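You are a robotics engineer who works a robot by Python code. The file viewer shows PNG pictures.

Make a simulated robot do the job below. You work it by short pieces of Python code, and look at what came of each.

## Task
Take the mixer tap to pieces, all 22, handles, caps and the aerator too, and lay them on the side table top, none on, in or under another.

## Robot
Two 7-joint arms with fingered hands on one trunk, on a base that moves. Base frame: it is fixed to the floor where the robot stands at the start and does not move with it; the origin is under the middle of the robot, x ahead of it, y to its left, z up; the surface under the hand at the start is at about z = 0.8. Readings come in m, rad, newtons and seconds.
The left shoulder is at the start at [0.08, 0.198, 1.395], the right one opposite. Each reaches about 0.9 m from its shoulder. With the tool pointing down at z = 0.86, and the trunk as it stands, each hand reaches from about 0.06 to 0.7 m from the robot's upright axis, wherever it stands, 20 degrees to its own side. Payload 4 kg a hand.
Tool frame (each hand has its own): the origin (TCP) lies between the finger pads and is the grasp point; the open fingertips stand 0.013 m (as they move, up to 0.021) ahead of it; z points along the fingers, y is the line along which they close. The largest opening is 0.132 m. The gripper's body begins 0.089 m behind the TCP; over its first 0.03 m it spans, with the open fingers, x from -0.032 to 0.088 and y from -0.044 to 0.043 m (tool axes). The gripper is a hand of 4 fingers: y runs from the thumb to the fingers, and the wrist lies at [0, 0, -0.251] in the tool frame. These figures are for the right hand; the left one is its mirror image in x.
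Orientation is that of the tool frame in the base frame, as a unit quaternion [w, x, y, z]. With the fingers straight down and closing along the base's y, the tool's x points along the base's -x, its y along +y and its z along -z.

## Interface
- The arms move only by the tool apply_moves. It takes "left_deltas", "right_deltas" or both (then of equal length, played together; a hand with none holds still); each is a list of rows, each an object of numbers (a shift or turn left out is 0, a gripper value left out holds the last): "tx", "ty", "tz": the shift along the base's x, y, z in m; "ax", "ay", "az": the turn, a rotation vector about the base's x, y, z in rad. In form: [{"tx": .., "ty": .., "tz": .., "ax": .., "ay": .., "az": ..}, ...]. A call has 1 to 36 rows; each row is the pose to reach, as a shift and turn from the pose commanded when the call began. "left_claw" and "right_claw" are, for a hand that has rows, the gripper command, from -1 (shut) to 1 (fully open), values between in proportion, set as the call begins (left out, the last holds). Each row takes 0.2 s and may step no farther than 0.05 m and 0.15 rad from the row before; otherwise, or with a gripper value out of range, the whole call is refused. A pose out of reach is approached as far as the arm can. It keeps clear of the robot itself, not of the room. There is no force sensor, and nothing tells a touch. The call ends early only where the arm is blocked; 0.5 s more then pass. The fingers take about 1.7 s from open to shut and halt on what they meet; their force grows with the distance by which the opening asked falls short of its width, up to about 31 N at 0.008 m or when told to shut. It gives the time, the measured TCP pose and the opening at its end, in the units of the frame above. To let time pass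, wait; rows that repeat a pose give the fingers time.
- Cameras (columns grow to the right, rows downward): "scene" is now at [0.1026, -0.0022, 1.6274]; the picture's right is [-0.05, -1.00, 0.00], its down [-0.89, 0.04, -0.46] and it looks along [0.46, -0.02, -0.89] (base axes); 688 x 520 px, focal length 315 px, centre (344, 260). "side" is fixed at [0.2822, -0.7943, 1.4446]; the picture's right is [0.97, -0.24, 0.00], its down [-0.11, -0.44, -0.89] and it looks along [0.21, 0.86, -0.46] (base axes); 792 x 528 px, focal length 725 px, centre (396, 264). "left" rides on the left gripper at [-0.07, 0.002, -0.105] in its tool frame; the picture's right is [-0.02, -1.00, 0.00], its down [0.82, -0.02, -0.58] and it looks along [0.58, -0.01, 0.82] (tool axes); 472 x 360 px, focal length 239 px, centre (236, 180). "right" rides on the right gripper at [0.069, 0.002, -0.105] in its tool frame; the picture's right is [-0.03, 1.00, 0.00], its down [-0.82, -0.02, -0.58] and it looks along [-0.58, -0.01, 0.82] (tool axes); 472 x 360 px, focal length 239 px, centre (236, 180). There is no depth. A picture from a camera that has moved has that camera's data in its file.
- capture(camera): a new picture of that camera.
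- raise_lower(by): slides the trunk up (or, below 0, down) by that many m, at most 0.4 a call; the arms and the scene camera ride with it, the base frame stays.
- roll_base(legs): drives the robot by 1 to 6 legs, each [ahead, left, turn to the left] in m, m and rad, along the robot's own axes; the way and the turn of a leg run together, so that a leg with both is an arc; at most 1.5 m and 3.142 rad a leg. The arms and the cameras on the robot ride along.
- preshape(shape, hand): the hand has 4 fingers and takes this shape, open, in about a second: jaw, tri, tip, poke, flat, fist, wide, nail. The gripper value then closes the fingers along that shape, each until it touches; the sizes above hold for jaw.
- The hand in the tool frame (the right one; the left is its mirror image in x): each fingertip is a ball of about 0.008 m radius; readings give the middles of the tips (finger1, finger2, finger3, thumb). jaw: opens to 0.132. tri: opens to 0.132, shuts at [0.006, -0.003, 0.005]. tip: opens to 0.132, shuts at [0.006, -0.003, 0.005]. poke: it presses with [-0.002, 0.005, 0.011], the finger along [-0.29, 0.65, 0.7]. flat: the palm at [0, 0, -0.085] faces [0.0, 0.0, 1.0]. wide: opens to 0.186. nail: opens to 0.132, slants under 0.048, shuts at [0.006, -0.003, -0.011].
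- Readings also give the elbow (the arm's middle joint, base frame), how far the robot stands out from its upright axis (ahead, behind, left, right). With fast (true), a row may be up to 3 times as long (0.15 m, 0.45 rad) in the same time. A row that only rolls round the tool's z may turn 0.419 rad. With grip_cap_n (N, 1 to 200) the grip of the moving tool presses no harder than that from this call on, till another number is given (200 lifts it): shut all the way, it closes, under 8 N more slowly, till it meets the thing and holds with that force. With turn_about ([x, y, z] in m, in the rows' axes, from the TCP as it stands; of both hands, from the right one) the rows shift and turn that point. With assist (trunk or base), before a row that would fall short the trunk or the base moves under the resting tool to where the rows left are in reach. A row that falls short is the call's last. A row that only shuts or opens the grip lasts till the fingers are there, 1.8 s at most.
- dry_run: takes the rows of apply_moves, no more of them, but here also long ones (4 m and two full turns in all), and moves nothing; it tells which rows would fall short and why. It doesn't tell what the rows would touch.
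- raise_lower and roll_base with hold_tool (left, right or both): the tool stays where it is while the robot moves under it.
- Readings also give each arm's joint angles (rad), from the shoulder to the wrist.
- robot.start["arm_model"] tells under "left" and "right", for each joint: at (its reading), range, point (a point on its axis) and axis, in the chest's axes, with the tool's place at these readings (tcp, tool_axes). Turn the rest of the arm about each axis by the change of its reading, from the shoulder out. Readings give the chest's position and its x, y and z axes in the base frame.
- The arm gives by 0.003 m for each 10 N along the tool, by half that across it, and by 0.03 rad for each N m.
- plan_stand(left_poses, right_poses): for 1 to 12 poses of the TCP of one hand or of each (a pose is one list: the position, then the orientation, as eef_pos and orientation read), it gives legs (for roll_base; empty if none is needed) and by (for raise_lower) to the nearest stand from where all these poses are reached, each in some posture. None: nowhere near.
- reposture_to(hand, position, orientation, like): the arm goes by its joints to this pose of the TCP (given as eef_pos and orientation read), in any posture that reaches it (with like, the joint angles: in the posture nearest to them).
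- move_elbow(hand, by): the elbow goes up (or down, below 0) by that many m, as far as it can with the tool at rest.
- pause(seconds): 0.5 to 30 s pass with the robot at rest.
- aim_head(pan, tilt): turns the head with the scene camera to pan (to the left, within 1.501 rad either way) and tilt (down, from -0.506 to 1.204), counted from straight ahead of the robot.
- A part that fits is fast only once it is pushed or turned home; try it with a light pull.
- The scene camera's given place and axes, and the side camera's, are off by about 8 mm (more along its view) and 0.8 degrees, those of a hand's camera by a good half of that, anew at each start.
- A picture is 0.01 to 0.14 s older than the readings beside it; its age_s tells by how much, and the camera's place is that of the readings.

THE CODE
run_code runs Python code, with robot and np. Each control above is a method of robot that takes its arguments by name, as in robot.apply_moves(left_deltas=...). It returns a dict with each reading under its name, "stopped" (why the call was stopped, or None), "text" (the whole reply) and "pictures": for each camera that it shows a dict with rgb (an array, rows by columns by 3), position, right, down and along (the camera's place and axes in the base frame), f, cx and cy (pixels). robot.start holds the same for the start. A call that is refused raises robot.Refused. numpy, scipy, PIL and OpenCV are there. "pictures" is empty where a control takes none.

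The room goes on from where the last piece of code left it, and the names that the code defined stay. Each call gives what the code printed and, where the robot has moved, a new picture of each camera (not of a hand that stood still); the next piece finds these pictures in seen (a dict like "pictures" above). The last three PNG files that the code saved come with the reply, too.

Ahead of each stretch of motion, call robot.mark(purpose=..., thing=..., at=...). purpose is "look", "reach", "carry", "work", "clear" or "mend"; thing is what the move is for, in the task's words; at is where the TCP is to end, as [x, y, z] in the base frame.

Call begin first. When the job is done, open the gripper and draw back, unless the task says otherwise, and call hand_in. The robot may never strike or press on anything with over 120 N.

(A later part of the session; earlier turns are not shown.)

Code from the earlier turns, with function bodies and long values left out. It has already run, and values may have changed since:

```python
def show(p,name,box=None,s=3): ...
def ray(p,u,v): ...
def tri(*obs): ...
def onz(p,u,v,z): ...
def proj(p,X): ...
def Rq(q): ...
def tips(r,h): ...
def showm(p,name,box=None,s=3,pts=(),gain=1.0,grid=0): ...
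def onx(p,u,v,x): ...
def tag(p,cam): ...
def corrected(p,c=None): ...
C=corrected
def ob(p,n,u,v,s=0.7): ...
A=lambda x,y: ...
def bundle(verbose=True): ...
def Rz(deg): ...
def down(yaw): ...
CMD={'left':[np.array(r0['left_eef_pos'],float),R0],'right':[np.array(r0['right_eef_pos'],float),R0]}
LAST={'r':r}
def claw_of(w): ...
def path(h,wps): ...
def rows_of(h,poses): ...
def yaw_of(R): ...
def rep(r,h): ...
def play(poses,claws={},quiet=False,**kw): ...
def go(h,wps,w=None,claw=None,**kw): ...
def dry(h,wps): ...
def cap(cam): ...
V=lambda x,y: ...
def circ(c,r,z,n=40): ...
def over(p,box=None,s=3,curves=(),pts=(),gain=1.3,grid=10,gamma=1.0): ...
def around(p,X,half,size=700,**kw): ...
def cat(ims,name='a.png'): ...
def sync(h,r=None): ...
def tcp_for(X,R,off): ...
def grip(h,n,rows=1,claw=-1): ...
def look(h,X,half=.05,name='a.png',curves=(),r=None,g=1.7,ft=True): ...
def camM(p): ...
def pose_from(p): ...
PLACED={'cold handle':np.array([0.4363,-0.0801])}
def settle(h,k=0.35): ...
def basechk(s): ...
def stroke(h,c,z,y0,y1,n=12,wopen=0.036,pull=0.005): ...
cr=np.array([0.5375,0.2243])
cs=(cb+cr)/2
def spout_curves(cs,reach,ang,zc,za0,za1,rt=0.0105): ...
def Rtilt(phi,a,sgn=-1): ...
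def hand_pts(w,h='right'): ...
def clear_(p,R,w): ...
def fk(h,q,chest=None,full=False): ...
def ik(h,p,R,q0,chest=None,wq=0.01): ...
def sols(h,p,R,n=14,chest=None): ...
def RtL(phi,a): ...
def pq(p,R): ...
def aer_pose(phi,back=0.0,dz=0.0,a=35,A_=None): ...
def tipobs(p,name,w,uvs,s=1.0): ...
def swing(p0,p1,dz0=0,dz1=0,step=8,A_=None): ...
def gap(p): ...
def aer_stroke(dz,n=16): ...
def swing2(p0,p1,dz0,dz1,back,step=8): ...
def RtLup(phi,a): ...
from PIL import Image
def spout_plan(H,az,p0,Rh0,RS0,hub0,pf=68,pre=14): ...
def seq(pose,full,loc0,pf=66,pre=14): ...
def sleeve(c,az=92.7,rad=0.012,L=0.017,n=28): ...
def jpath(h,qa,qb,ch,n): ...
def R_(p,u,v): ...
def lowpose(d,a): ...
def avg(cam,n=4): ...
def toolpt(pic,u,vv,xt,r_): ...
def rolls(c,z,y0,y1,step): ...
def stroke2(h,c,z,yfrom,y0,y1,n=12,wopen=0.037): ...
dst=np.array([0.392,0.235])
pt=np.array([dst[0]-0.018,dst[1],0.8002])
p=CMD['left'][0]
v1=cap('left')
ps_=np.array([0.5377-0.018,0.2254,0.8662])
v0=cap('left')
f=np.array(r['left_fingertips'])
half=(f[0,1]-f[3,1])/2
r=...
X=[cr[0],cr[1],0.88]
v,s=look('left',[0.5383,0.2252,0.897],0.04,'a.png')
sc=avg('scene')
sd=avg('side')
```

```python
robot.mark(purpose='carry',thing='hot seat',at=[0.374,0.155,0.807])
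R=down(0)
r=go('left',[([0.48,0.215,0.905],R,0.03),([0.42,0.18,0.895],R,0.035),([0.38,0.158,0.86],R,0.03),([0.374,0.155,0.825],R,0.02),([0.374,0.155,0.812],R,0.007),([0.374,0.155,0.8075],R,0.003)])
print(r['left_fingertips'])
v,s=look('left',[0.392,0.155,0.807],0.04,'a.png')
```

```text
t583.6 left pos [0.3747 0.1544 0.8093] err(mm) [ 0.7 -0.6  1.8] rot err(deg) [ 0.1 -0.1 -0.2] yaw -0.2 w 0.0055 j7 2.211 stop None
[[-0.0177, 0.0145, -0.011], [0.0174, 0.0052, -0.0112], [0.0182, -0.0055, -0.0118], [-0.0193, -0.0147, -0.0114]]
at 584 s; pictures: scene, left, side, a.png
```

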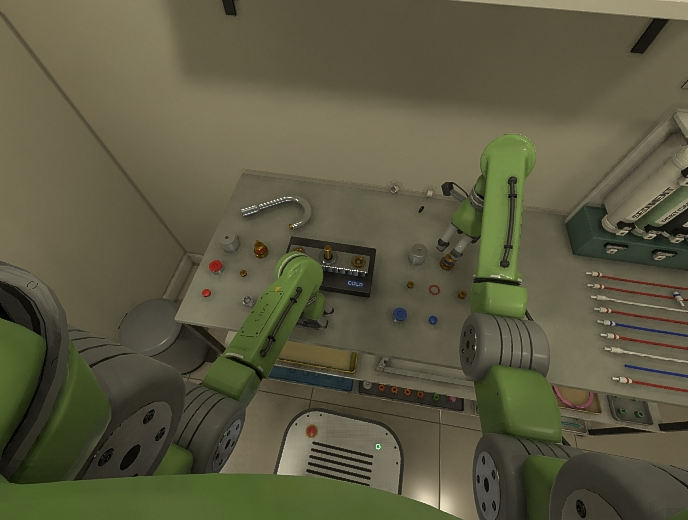

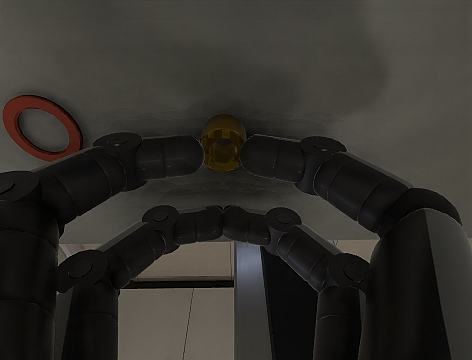

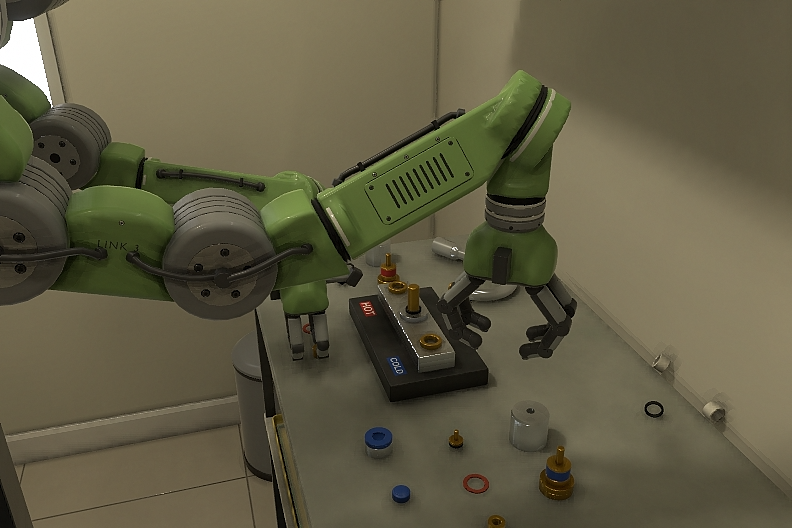

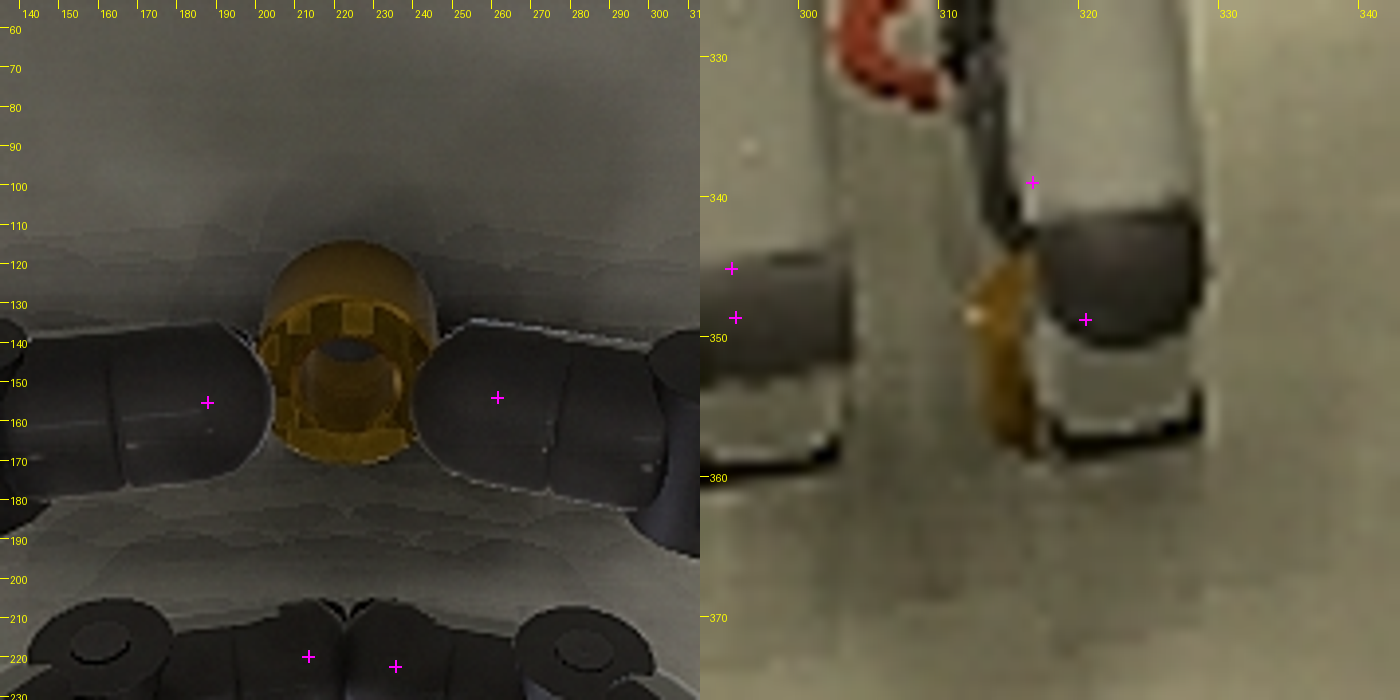

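```python
PLACED['hot seat']=(0.392,0.155)
robot.mark(purpose='clear',thing='hot seat',at=[0.374,0.155,0.86])
r=play({'left':[tuple(CMD['left'])]},{'left':claw_of(0.032)})
r=go('left',[([0.374,0.155,0.83],down(0),0.012),([0.38,0.155,0.865],down(0),0.035)],quiet=True)
robot.mark(purpose='reach',thing='O-ring on the spigot',at=[0.5413,0.1576,0.8665])
r=go('left',[([0.44,0.156,0.93],down(-40),0.04),([0.525,0.1576,0.94],down(-82),0.04),([0.5413,0.1576,0.925],down(-90),0.02)],w=0.034)
print(r['left_fingertips'])
cv=[circ(cs,0.012,0.869),circ(cs,0.0215,0.867),circ(cs,0.0085,0.912)]
v,s=look('left',[cs[0],cs[1],0.885],0.045,'a.png',curves=cv)
```

```text
t585.2 left pos [0.3748 0.1546 0.8073] err(mm) [ 0.8 -0.4 -0.2] rot err(deg) [ 0.1 -0.1 -0.2] yaw -0.2 w 0.0317 j7 2.211 stop None
t589.5 left pos [0.5435 0.1569 0.9264] err(mm) [ 2.2 -0.7  1.4] rot err(deg) [-0.   0.2 -0.1] yaw -90.1 w 0.033 j7 0.794 stop None
[[-0.0183, 0.0258, -0.0111], [0.0174, 0.0252, -0.0104], [0.0181, -0.0249, -0.0108], [-0.0177, -0.0252, -0.0107]]
at 589 s; pictures: scene, left, side, a.png
```

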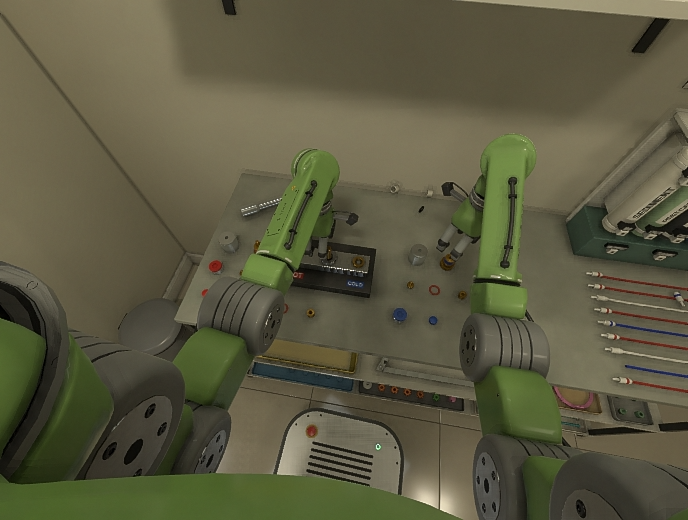

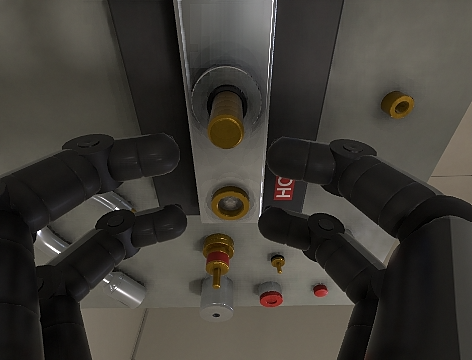

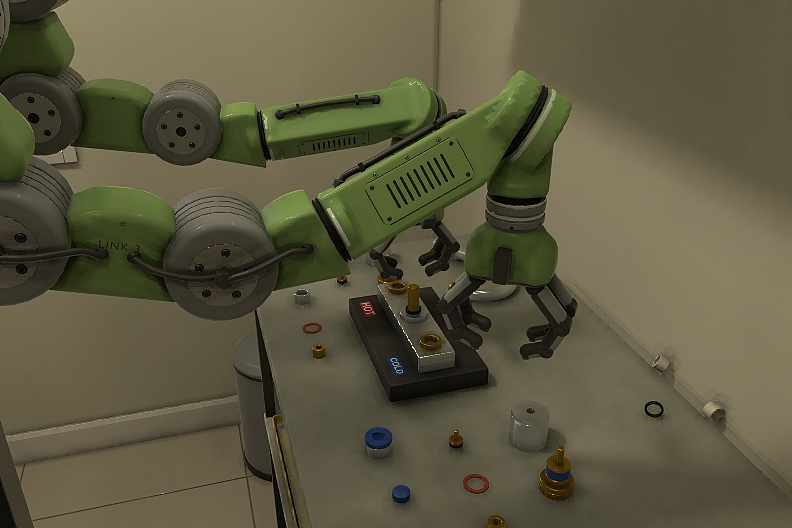

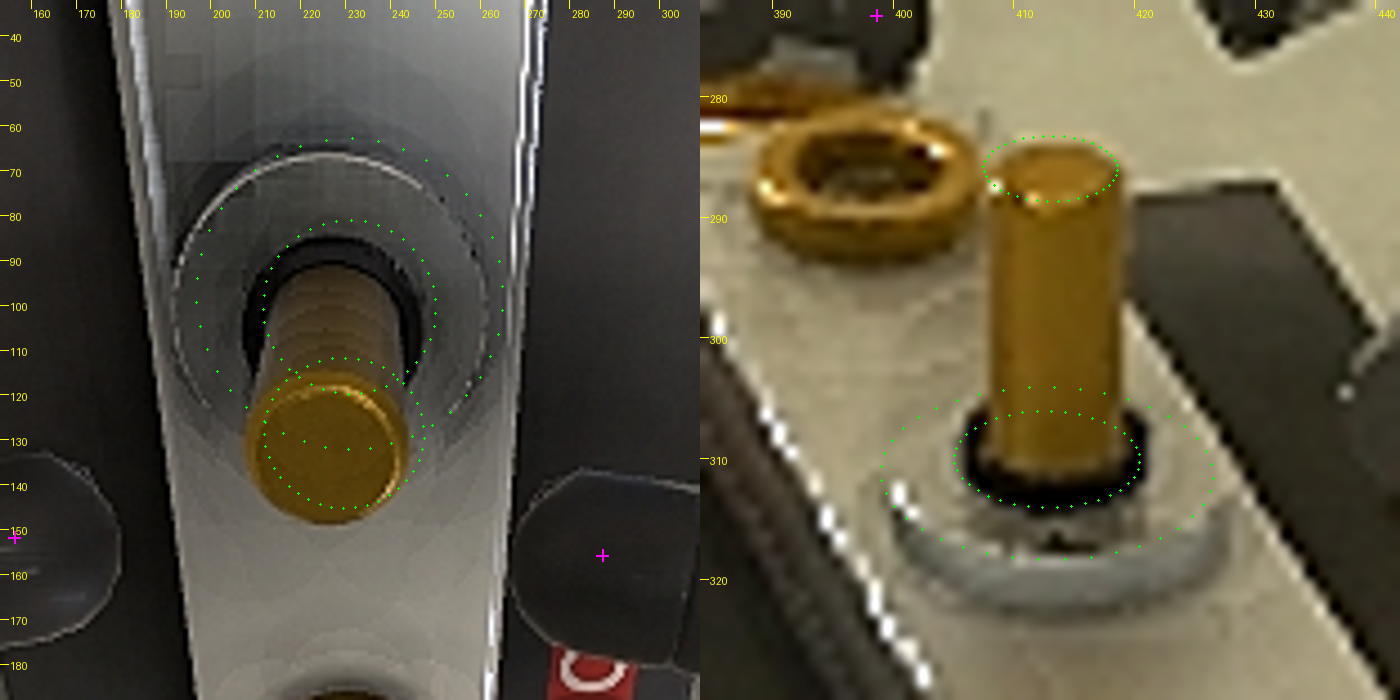

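```python
v=avg('left');r=LAST['r']
Rm=Rq(r['left_orientation']);P=np.array(r['left_eef_pos'])
for nm,(u,w,z) in {'top':(225.5,133,0.912),'ringL':(191.5,100,0.867),'ringR':(261.5,102,0.867),'ringT':(226,66.5,0.867),'oL':(207,104,0.869),'oR':(247,104,0.869),'oT':(227,84.5,0.869)}.items():
    X=onz(C(v),u,w,z);print(nm,X.round(4),Rm.inv().apply(X-P).round(4))
cat([over(v,(170,50,290,250),5,gain=1.6),over(v,(180,170,340,330),6,gain=1.5)],'a.png')
over(v,(20,170,170,320),6,gain=1.5).save('b.png')
```

```text
top [0.5433 0.1415 0.912 ] [-0.0154 -0.0001  0.0144]
ringL [0.5662 0.1399 0.867 ] [-0.017   0.0229  0.0593]
ringR [0.522  0.1401 0.867 ] [-0.0168 -0.0213  0.0595]
ringT [0.5445 0.12   0.867 ] [-0.0369  0.0012  0.0594]
oL [0.5563 0.1416 0.869 ] [-0.0153  0.013   0.0574]
oR [0.5312 0.141  0.869 ] [-0.0159 -0.0121  0.0574]
oT [0.5438 0.1296 0.869 ] [-0.0273  0.0005  0.0574]
at 589 s; pictures: a.png, b.png
```

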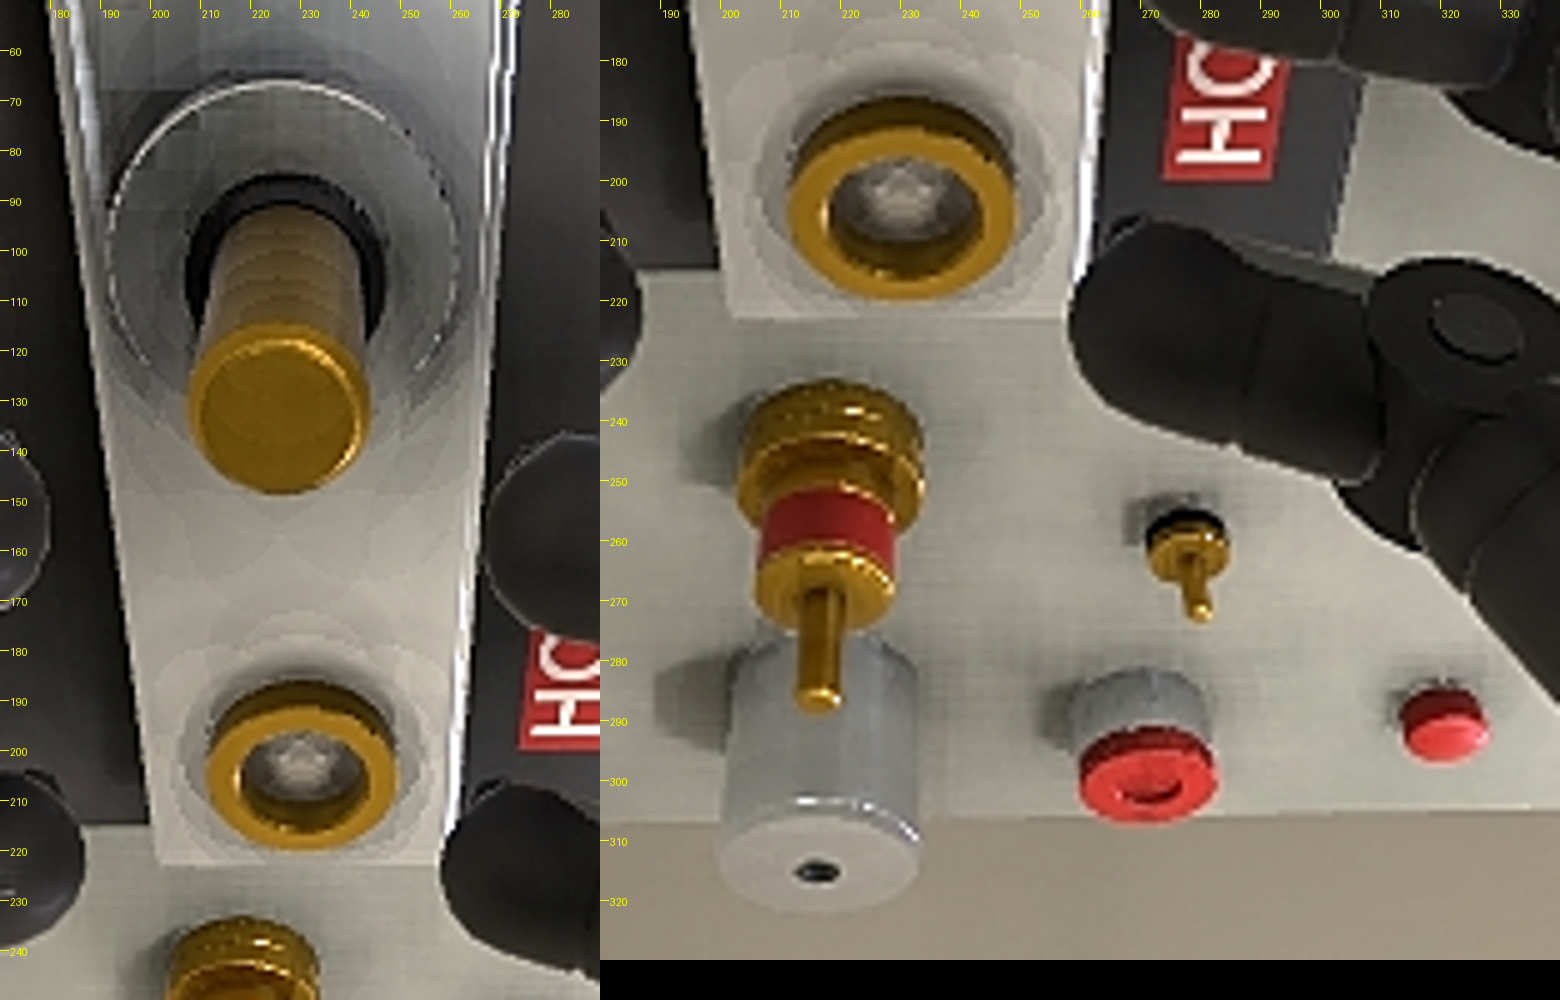

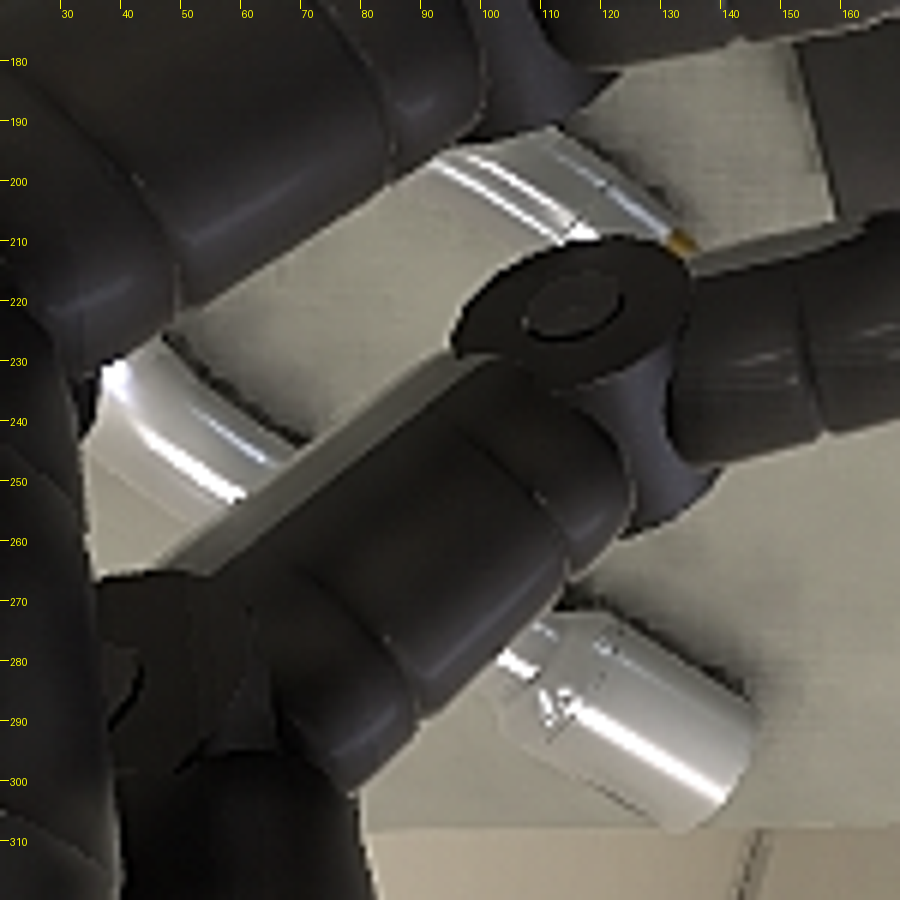

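```python
R=down(-90)
r=go('left',[([0.5417,0.160,0.90],R,0.02),([0.5417,0.160,0.876],R,0.012),([0.5417,0.160,0.869],R,0.004),([0.5417,0.160,0.8665],R,0.002)])
print(r['left_fingertips'])
v,s=look('left',[cs[0],cs[1]+0.002,0.875],0.035,'a.png')
```

```text
t591.3 left pos [0.5426 0.1597 0.8661] err(mm) [ 0.9 -0.3 -0.4] rot err(deg) [ 0.  -0.2 -0.1] yaw -90.1 w 0.033 j7 0.695 stop None
[[-0.0183, 0.0258, -0.0111], [0.0174, 0.0252, -0.0104], [0.0181, -0.0249, -0.0108], [-0.0177, -0.0252, -0.0107]]
at 591 s; pictures: scene, left, side, a.png
```

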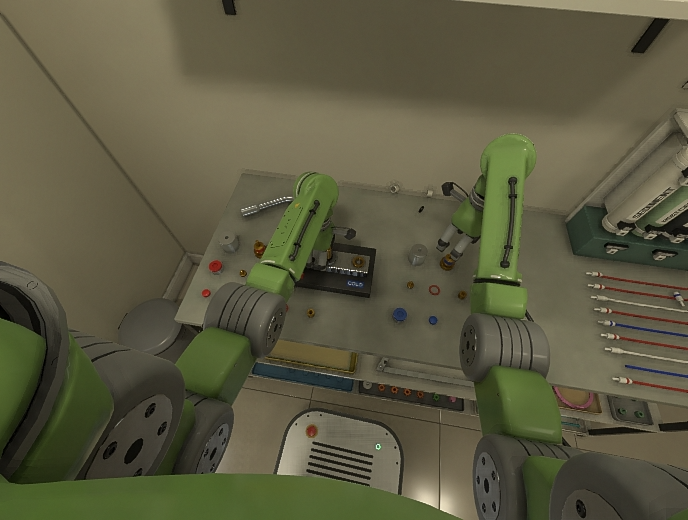

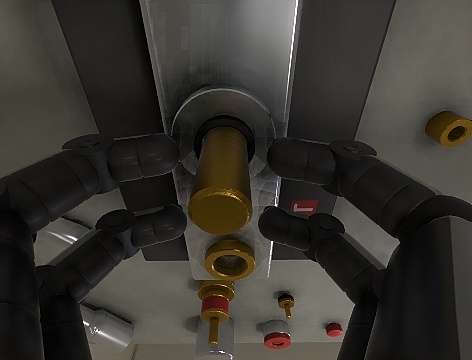

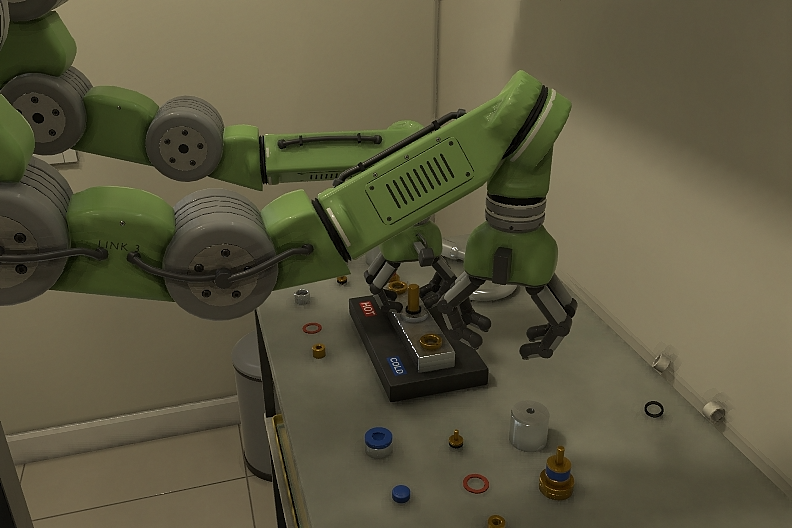

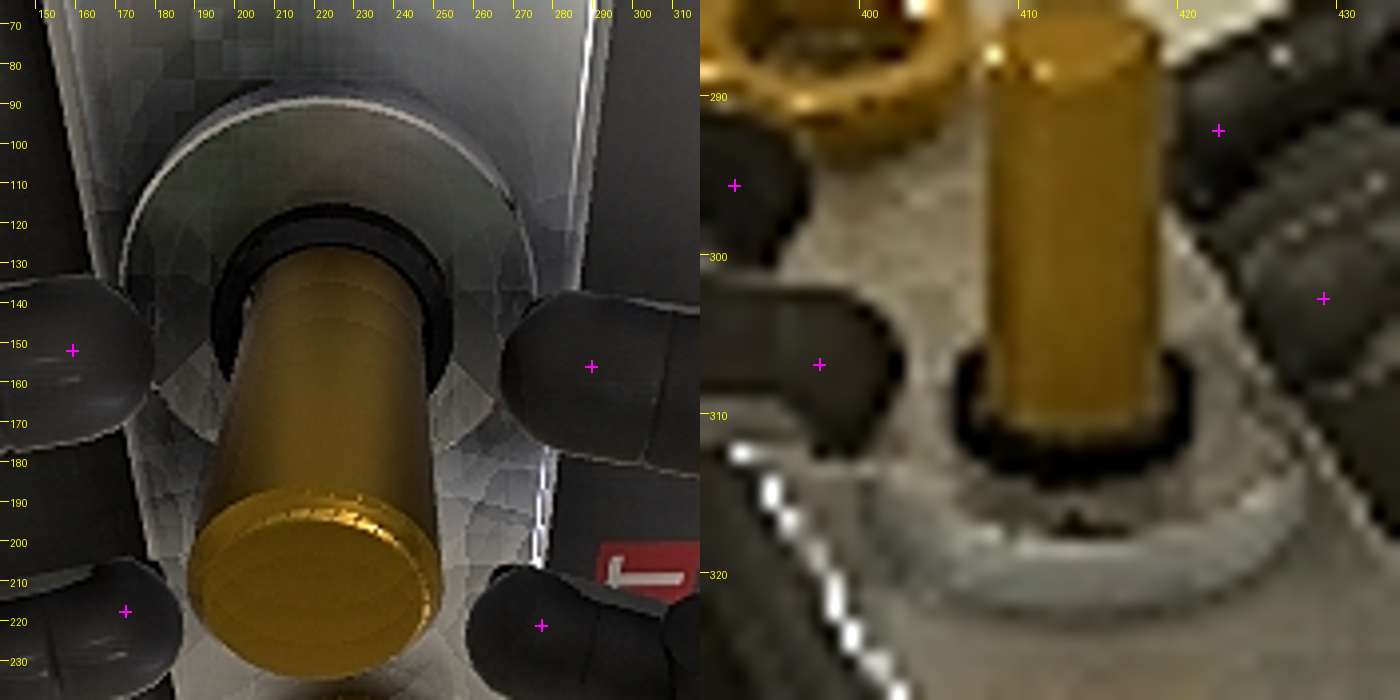

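```python
r=grip('left',4,rows=5)
v0,s0=look('left',[cs[0],cs[1]+0.002,0.875],0.035,'a.png')
robot.mark(purpose='carry',thing='O-ring from the spigot',at=[0.39,0.098,0.7995])
r=go('left',[([0.5417,0.160,0.8765],R,0.0017)])
print(r['left_fingertips'])
v,s=look('left',[cs[0],cs[1]+0.002,0.88],0.035,'b.png')
```

```text
t593.4 left pos [0.5418 0.16   0.8679] err(mm) [0.1 0.  1.4] rot err(deg) [ 0.  -0.2 -0.1] yaw -90.1 w 0.0093 j7 0.695 stop None
[[-0.0185, 0.0171, -0.0111], [0.0184, 0.0064, -0.0114], [0.0188, -0.0064, -0.0113], [-0.0177, -0.0187, -0.0105]]
t595.0 left pos [0.5436 0.1594 0.8766] err(mm) [ 1.9 -0.6  0.1] rot err(deg) [ 0.  -0.2 -0. ] yaw -90.0 w 0.0084 j7 0.707 stop None
[[-0.018, 0.0168, -0.0101], [0.0184, 0.0064, -0.0114], [0.0188, -0.0064, -0.0113], [-0.0177, -0.0187, -0.0105]]
at 595 s; pictures: scene, left, side, a.png, b.png
```

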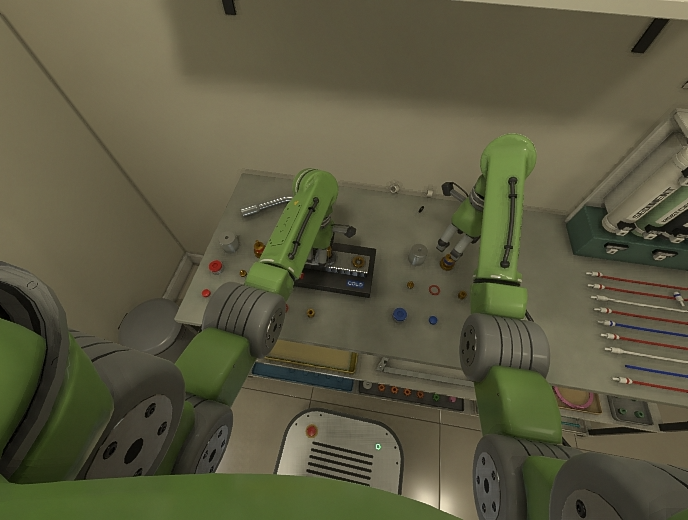

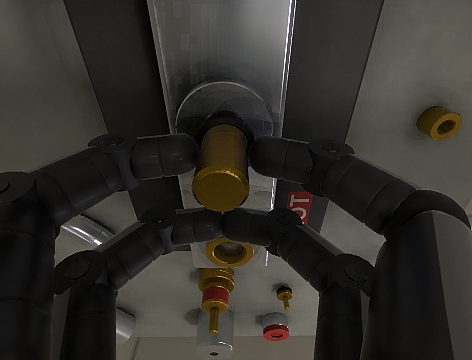

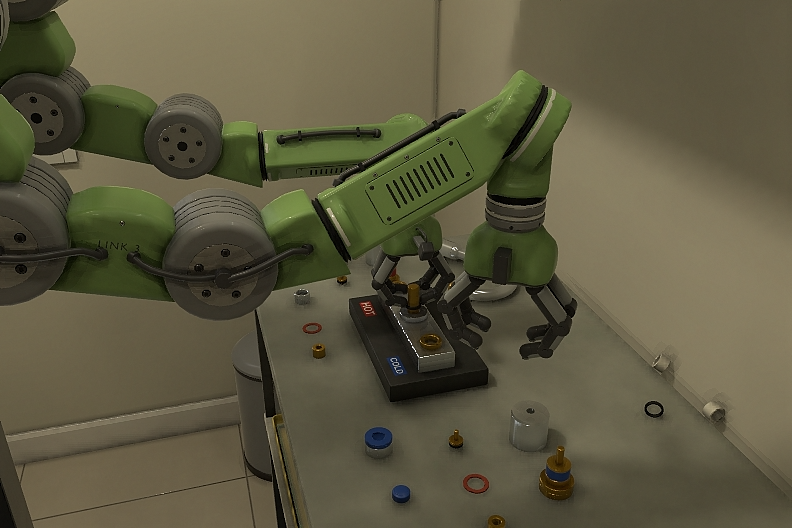

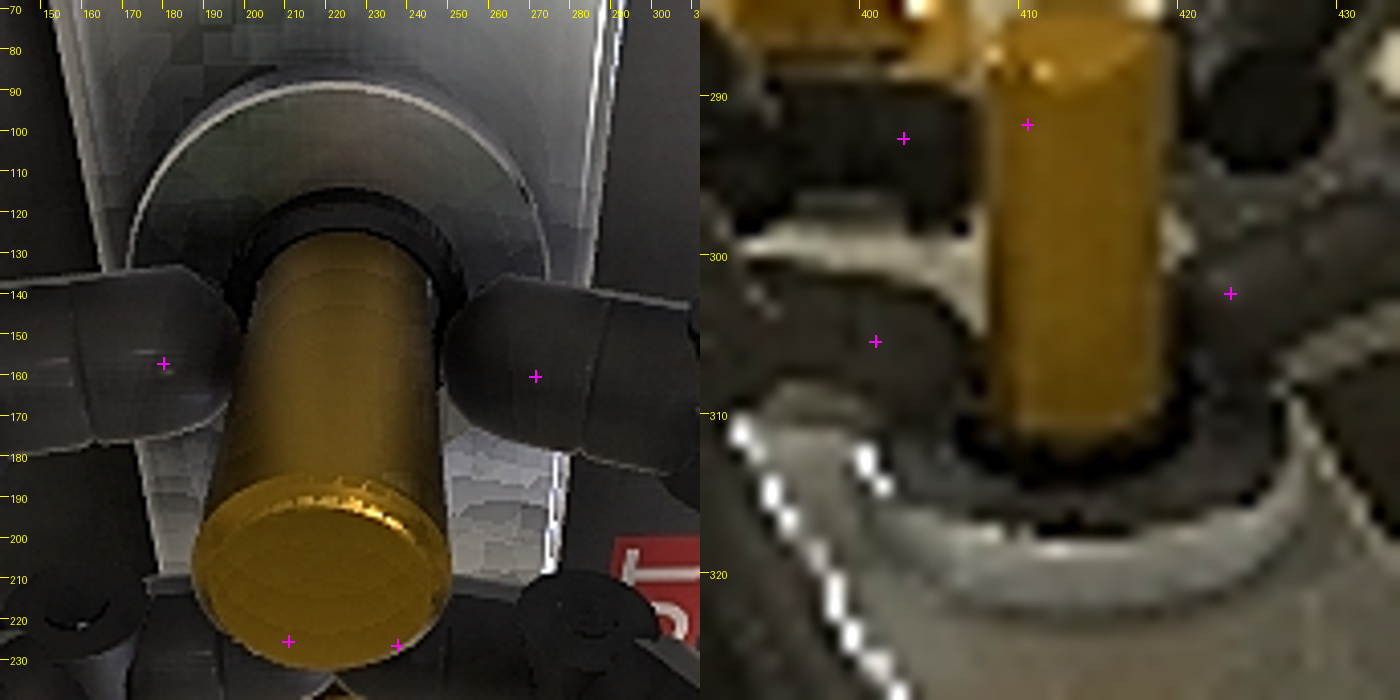

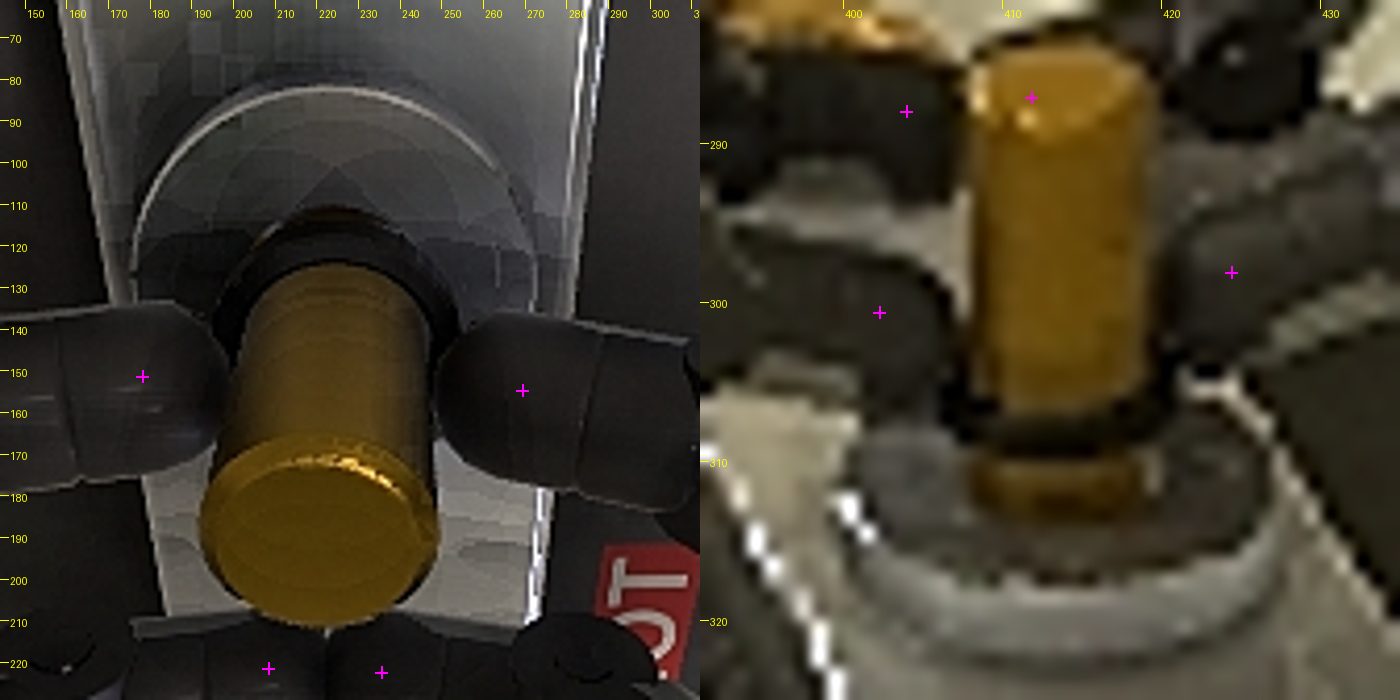

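```python
r=go('left',[([0.5417,0.160,0.922],R,0.004)])
print(r['left_fingertips'])
v,s=look('left',[cs[0],cs[1]+0.002,0.905],0.045,'b.png')
```

```text
t597.6 left pos [0.5425 0.1586 0.922 ] err(mm) [ 0.8 -1.4  0. ] rot err(deg) [ 0.  -0.2 -0.1] yaw -90.1 w 0.0081 j7 0.778 stop None
[[-0.018, 0.0168, -0.0101], [0.0184, 0.0064, -0.0114], [0.0188, -0.0064, -0.0113], [-0.0177, -0.0187, -0.0105]]
at 598 s; pictures: scene, left, side, b.png
```

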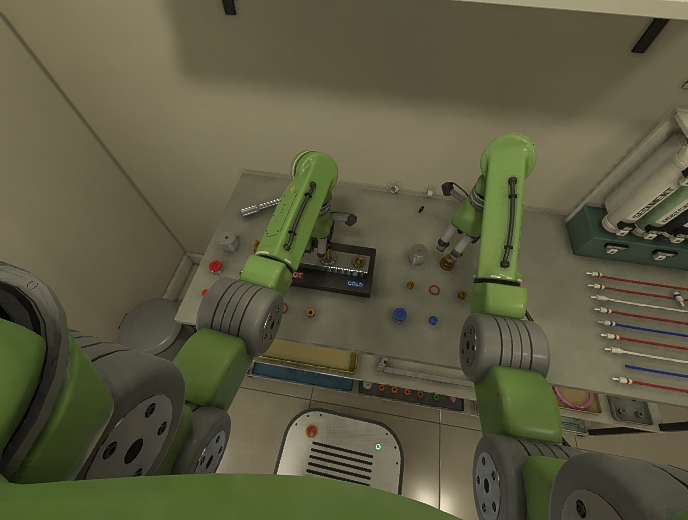

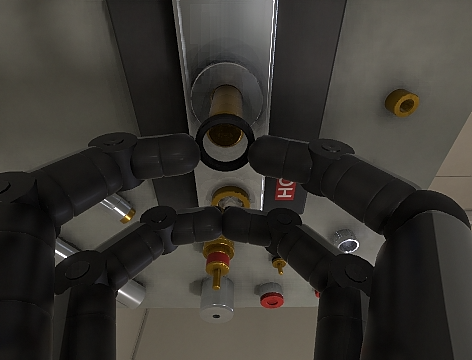

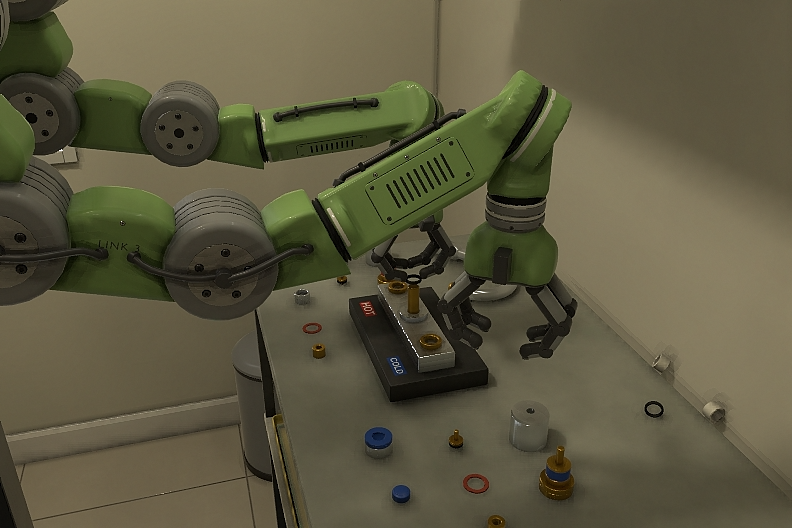

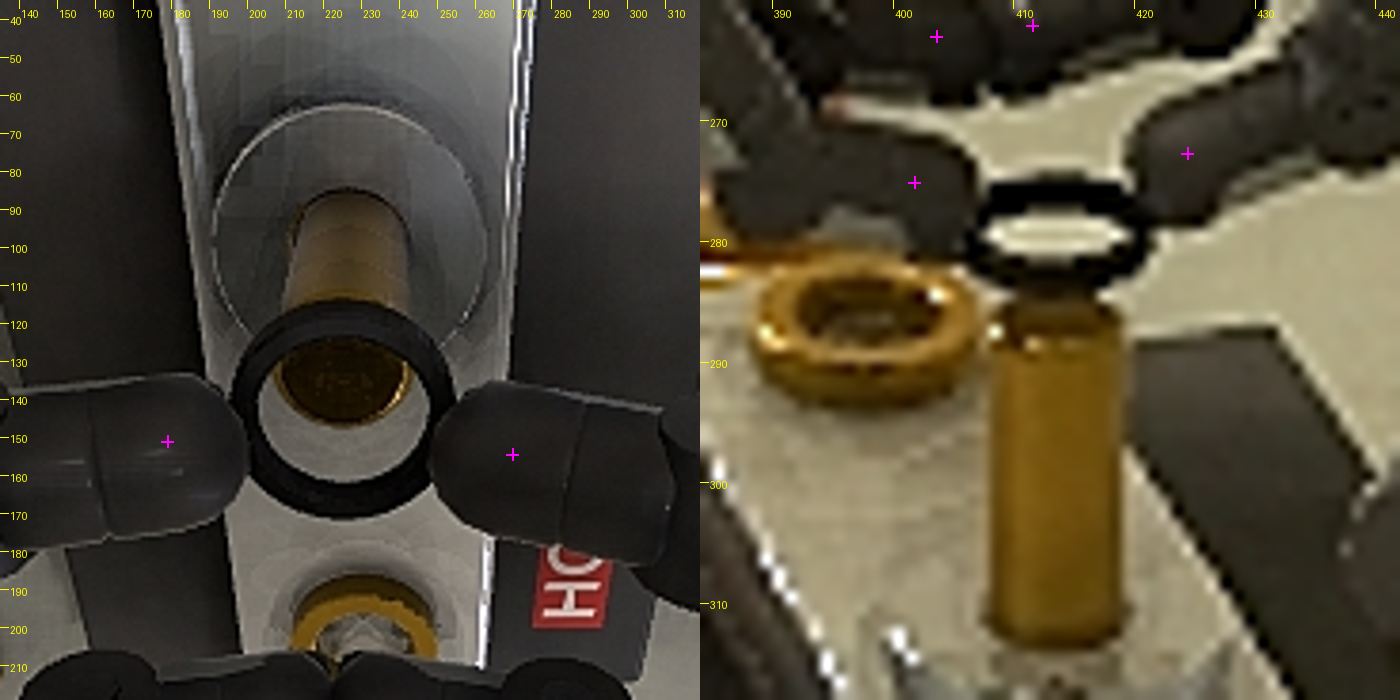

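```python
r=go('left',[([0.535,0.158,0.93],R,0.012),([0.45,0.125,0.905],R,0.03),([0.397,0.105,0.86],R,0.03),([0.39,0.102,0.82],R,0.02),([0.39,0.102,0.805],R,0.008),([0.39,0.102,0.7995],R,0.003)])
print(r['left_fingertips'])
v,s=look('left',[0.39,0.084,0.803],0.04,'b.png')
```

```text
t601.0 left pos [0.3902 0.1011 0.8011] err(mm) [ 0.2 -0.9  1.6] rot err(deg) [-0.2  0.3 -0. ] yaw -90.0 w 0.0086 j7 0.827 stop None
[[-0.018, 0.0168, -0.0101], [0.0184, 0.0064, -0.0114], [0.0188, -0.0064, -0.0113], [-0.0179, -0.0167, -0.0093]]
at 601 s; pictures: scene, left, side, b.png
```

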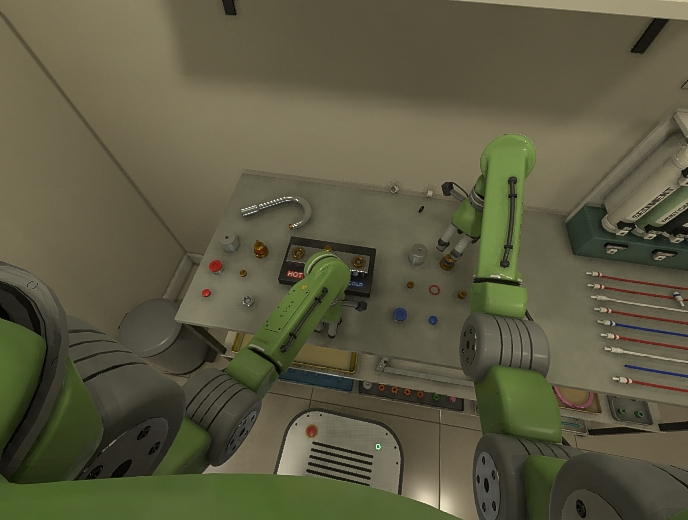

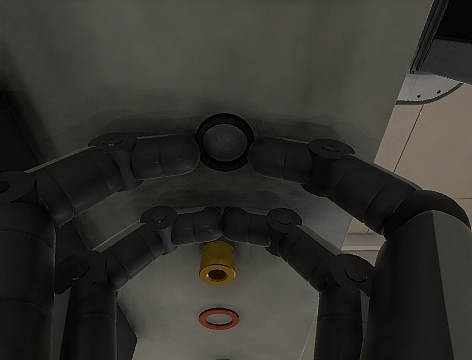

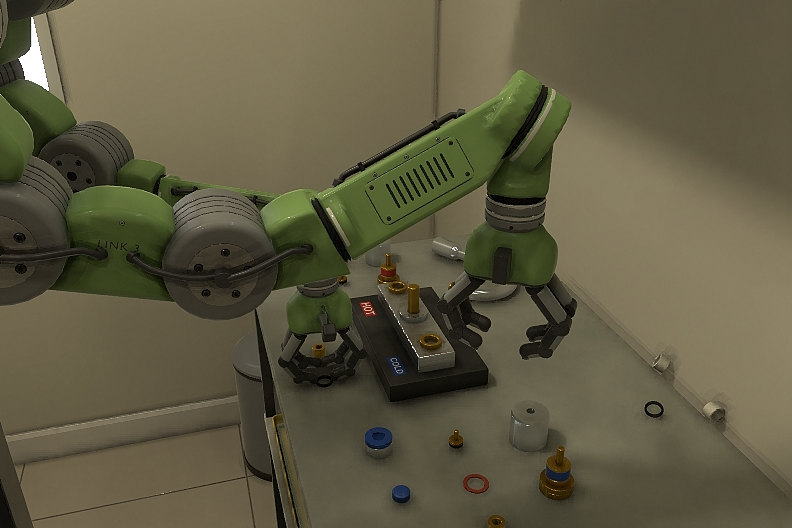

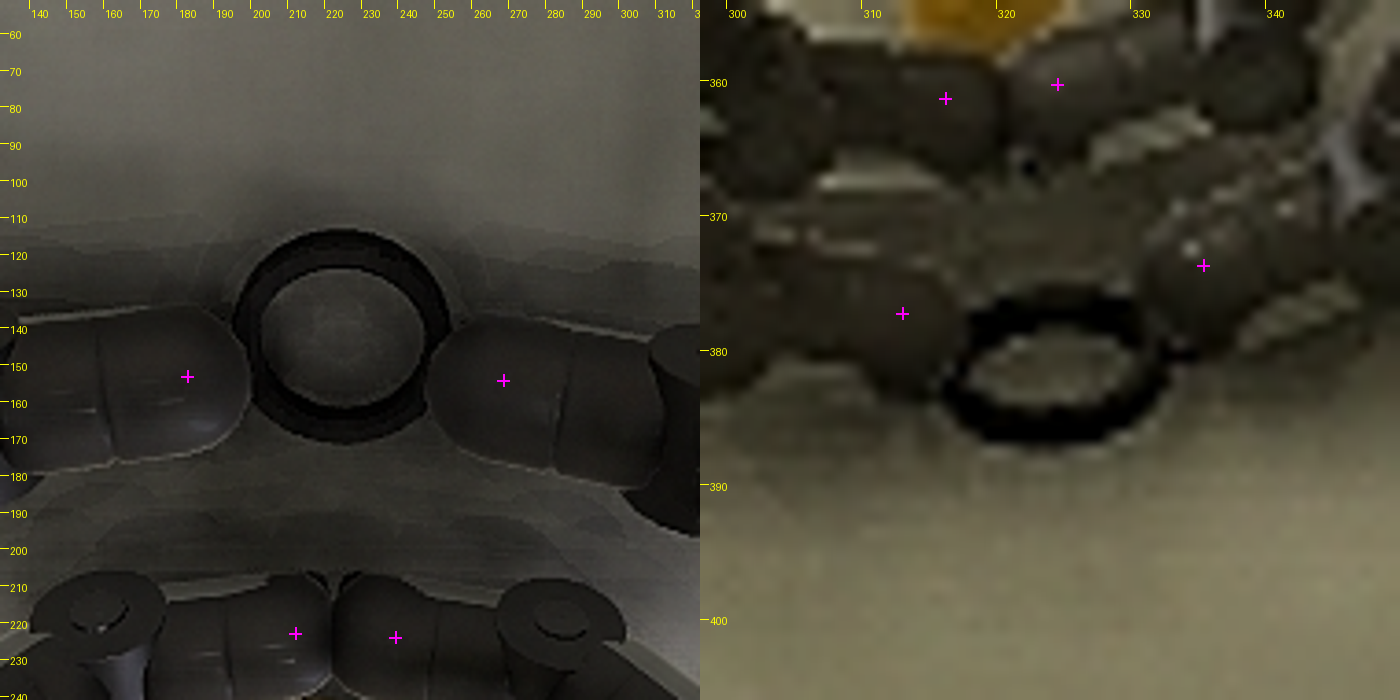

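```python
PLACED['O-ring B']=(0.39,0.084)
robot.mark(purpose='clear',thing='O-ring from the spigot',at=[0.39,0.102,0.85])
r=play({'left':[tuple(CMD['left'])]},{'left':claw_of(0.034)},quiet=True)
r=go('left',[([0.39,0.102,0.815],R,0.01),([0.395,0.106,0.855],R,0.04)],quiet=True)
robot.mark(purpose='reach',thing='chrome ring at the foot of the spigot',at=[0.5417,0.160,0.8595])
r=go('left',[([0.45,0.13,0.915],R,0.045),([0.52,0.155,0.935],R,0.04),([0.5417,0.160,0.92],R,0.025),([0.5417,0.160,0.874],R,0.023)],w=0.048)
print(r['left_fingertips'])
v,s=look('left',[cs[0],cs[1]+0.002,0.87],0.045,'b.png')
```

```text
t605.8 left pos [0.5404 0.1594 0.8721] err(mm) [-1.3 -0.6 -1.9] rot err(deg) [-0.2  0.2 -0. ] yaw -90.0 w 0.0487 j7 0.689 stop None
[[-0.0176, 0.0323, -0.0106], [0.0178, 0.0314, -0.0107], [0.0175, -0.0321, -0.0101], [-0.0179, -0.0323, -0.0111]]
at 606 s; pictures: scene, left, side, b.png
```

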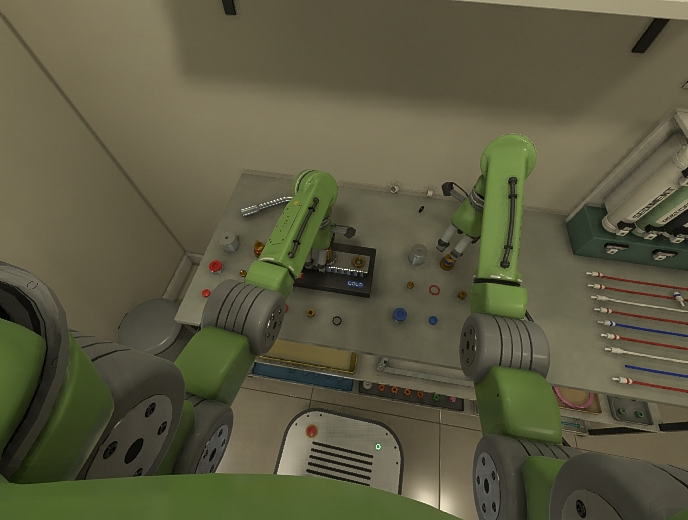

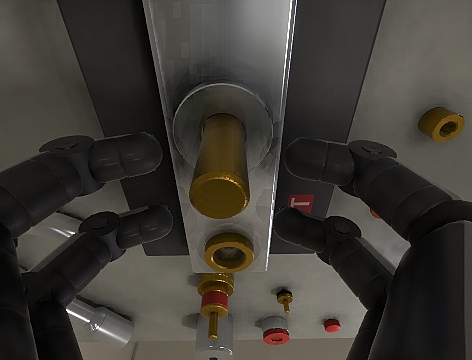

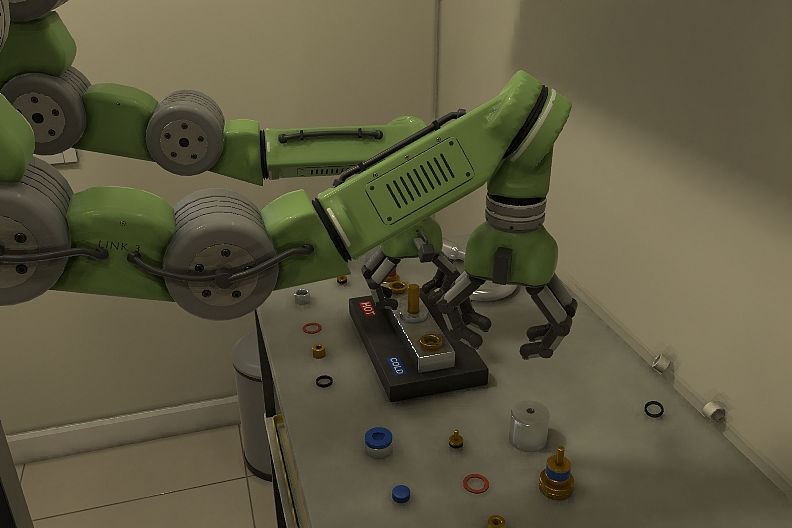

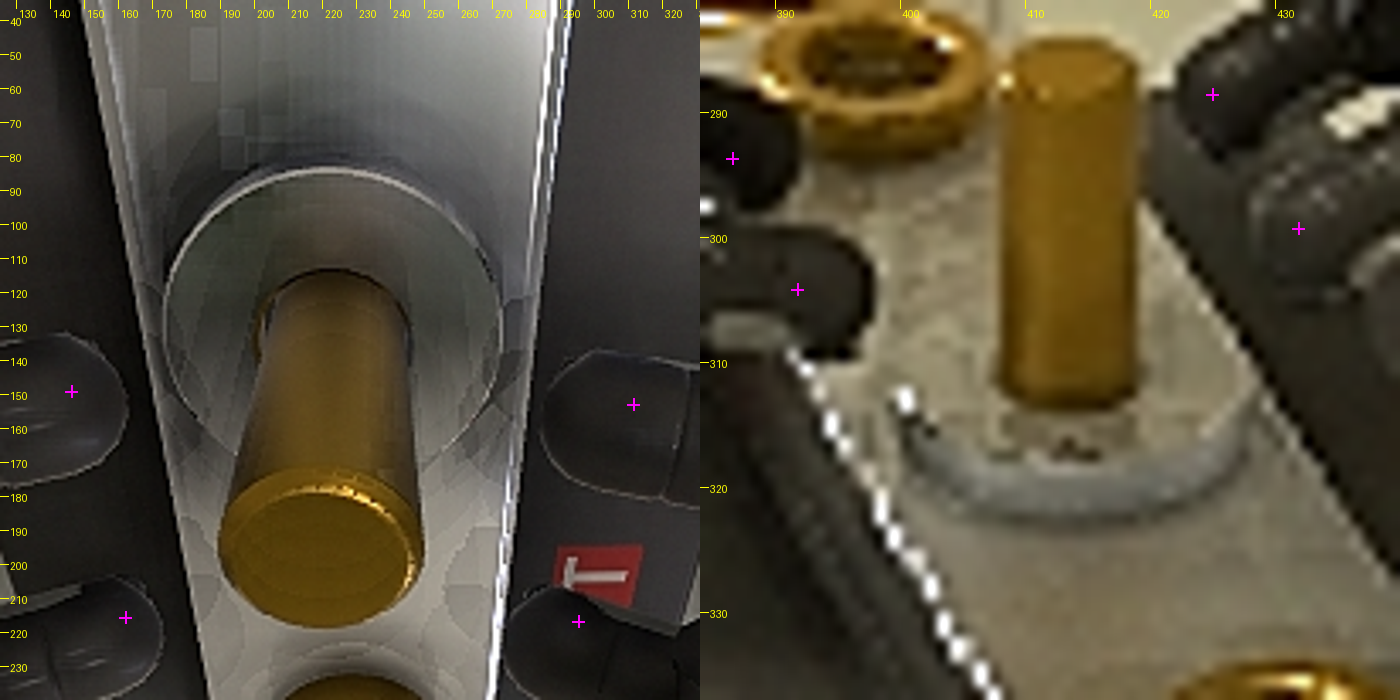

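```python
r=go('left',[([0.5422,0.160,0.864],R,0.005),([0.5422,0.160,0.8597],R,0.0022)])
r=grip('left',7,rows=4)
v0,s0=look('left',[cs[0],cs[1]+0.002,0.868],0.04,'a.png')
robot.mark(purpose='carry',thing='chrome ring from the spigot',at=[0.39,0.028,0.7995])
r=go('left',[([0.5422,0.160,0.8697],R,0.0017)])
print(r['left_fingertips'])
v,s=look('left',[cs[0],cs[1]+0.002,0.873],0.04,'b.png')
```

```text
t607.1 left pos [0.5431 0.1589 0.8596] err(mm) [ 0.9 -1.1 -0.1] rot err(deg) [-0.2  0.1 -0. ] yaw -90.0 w 0.0487 j7 0.667 stop None
t608.8 left pos [0.5432 0.159  0.8596] err(mm) [ 1.  -1.  -0.1] rot err(deg) [-0.2  0.1  0.2] yaw -89.8 w 0.0341 j7 0.667 stop None
[[-0.0184, 0.0279, -0.0115], [0.0184, 0.0098, -0.0111], [0.0184, -0.0096, -0.0108], [-0.0183, -0.0296, -0.0116]]
t610.5 left pos [0.5424 0.1596 0.8699] err(mm) [ 0.2 -0.4  0.2] rot err(deg) [-0.2  0.1 -0. ] yaw -90.0 w 0.0273 j7 0.684 stop None
[[-0.0182, 0.0161, -0.0104], [0.0185, 0.0061, -0.01], [0.0179, -0.007, -0.0102], [-0.0183, -0.0296, -0.0116]]
at 612 s; pictures: scene, left, side, a.png, b.png
```

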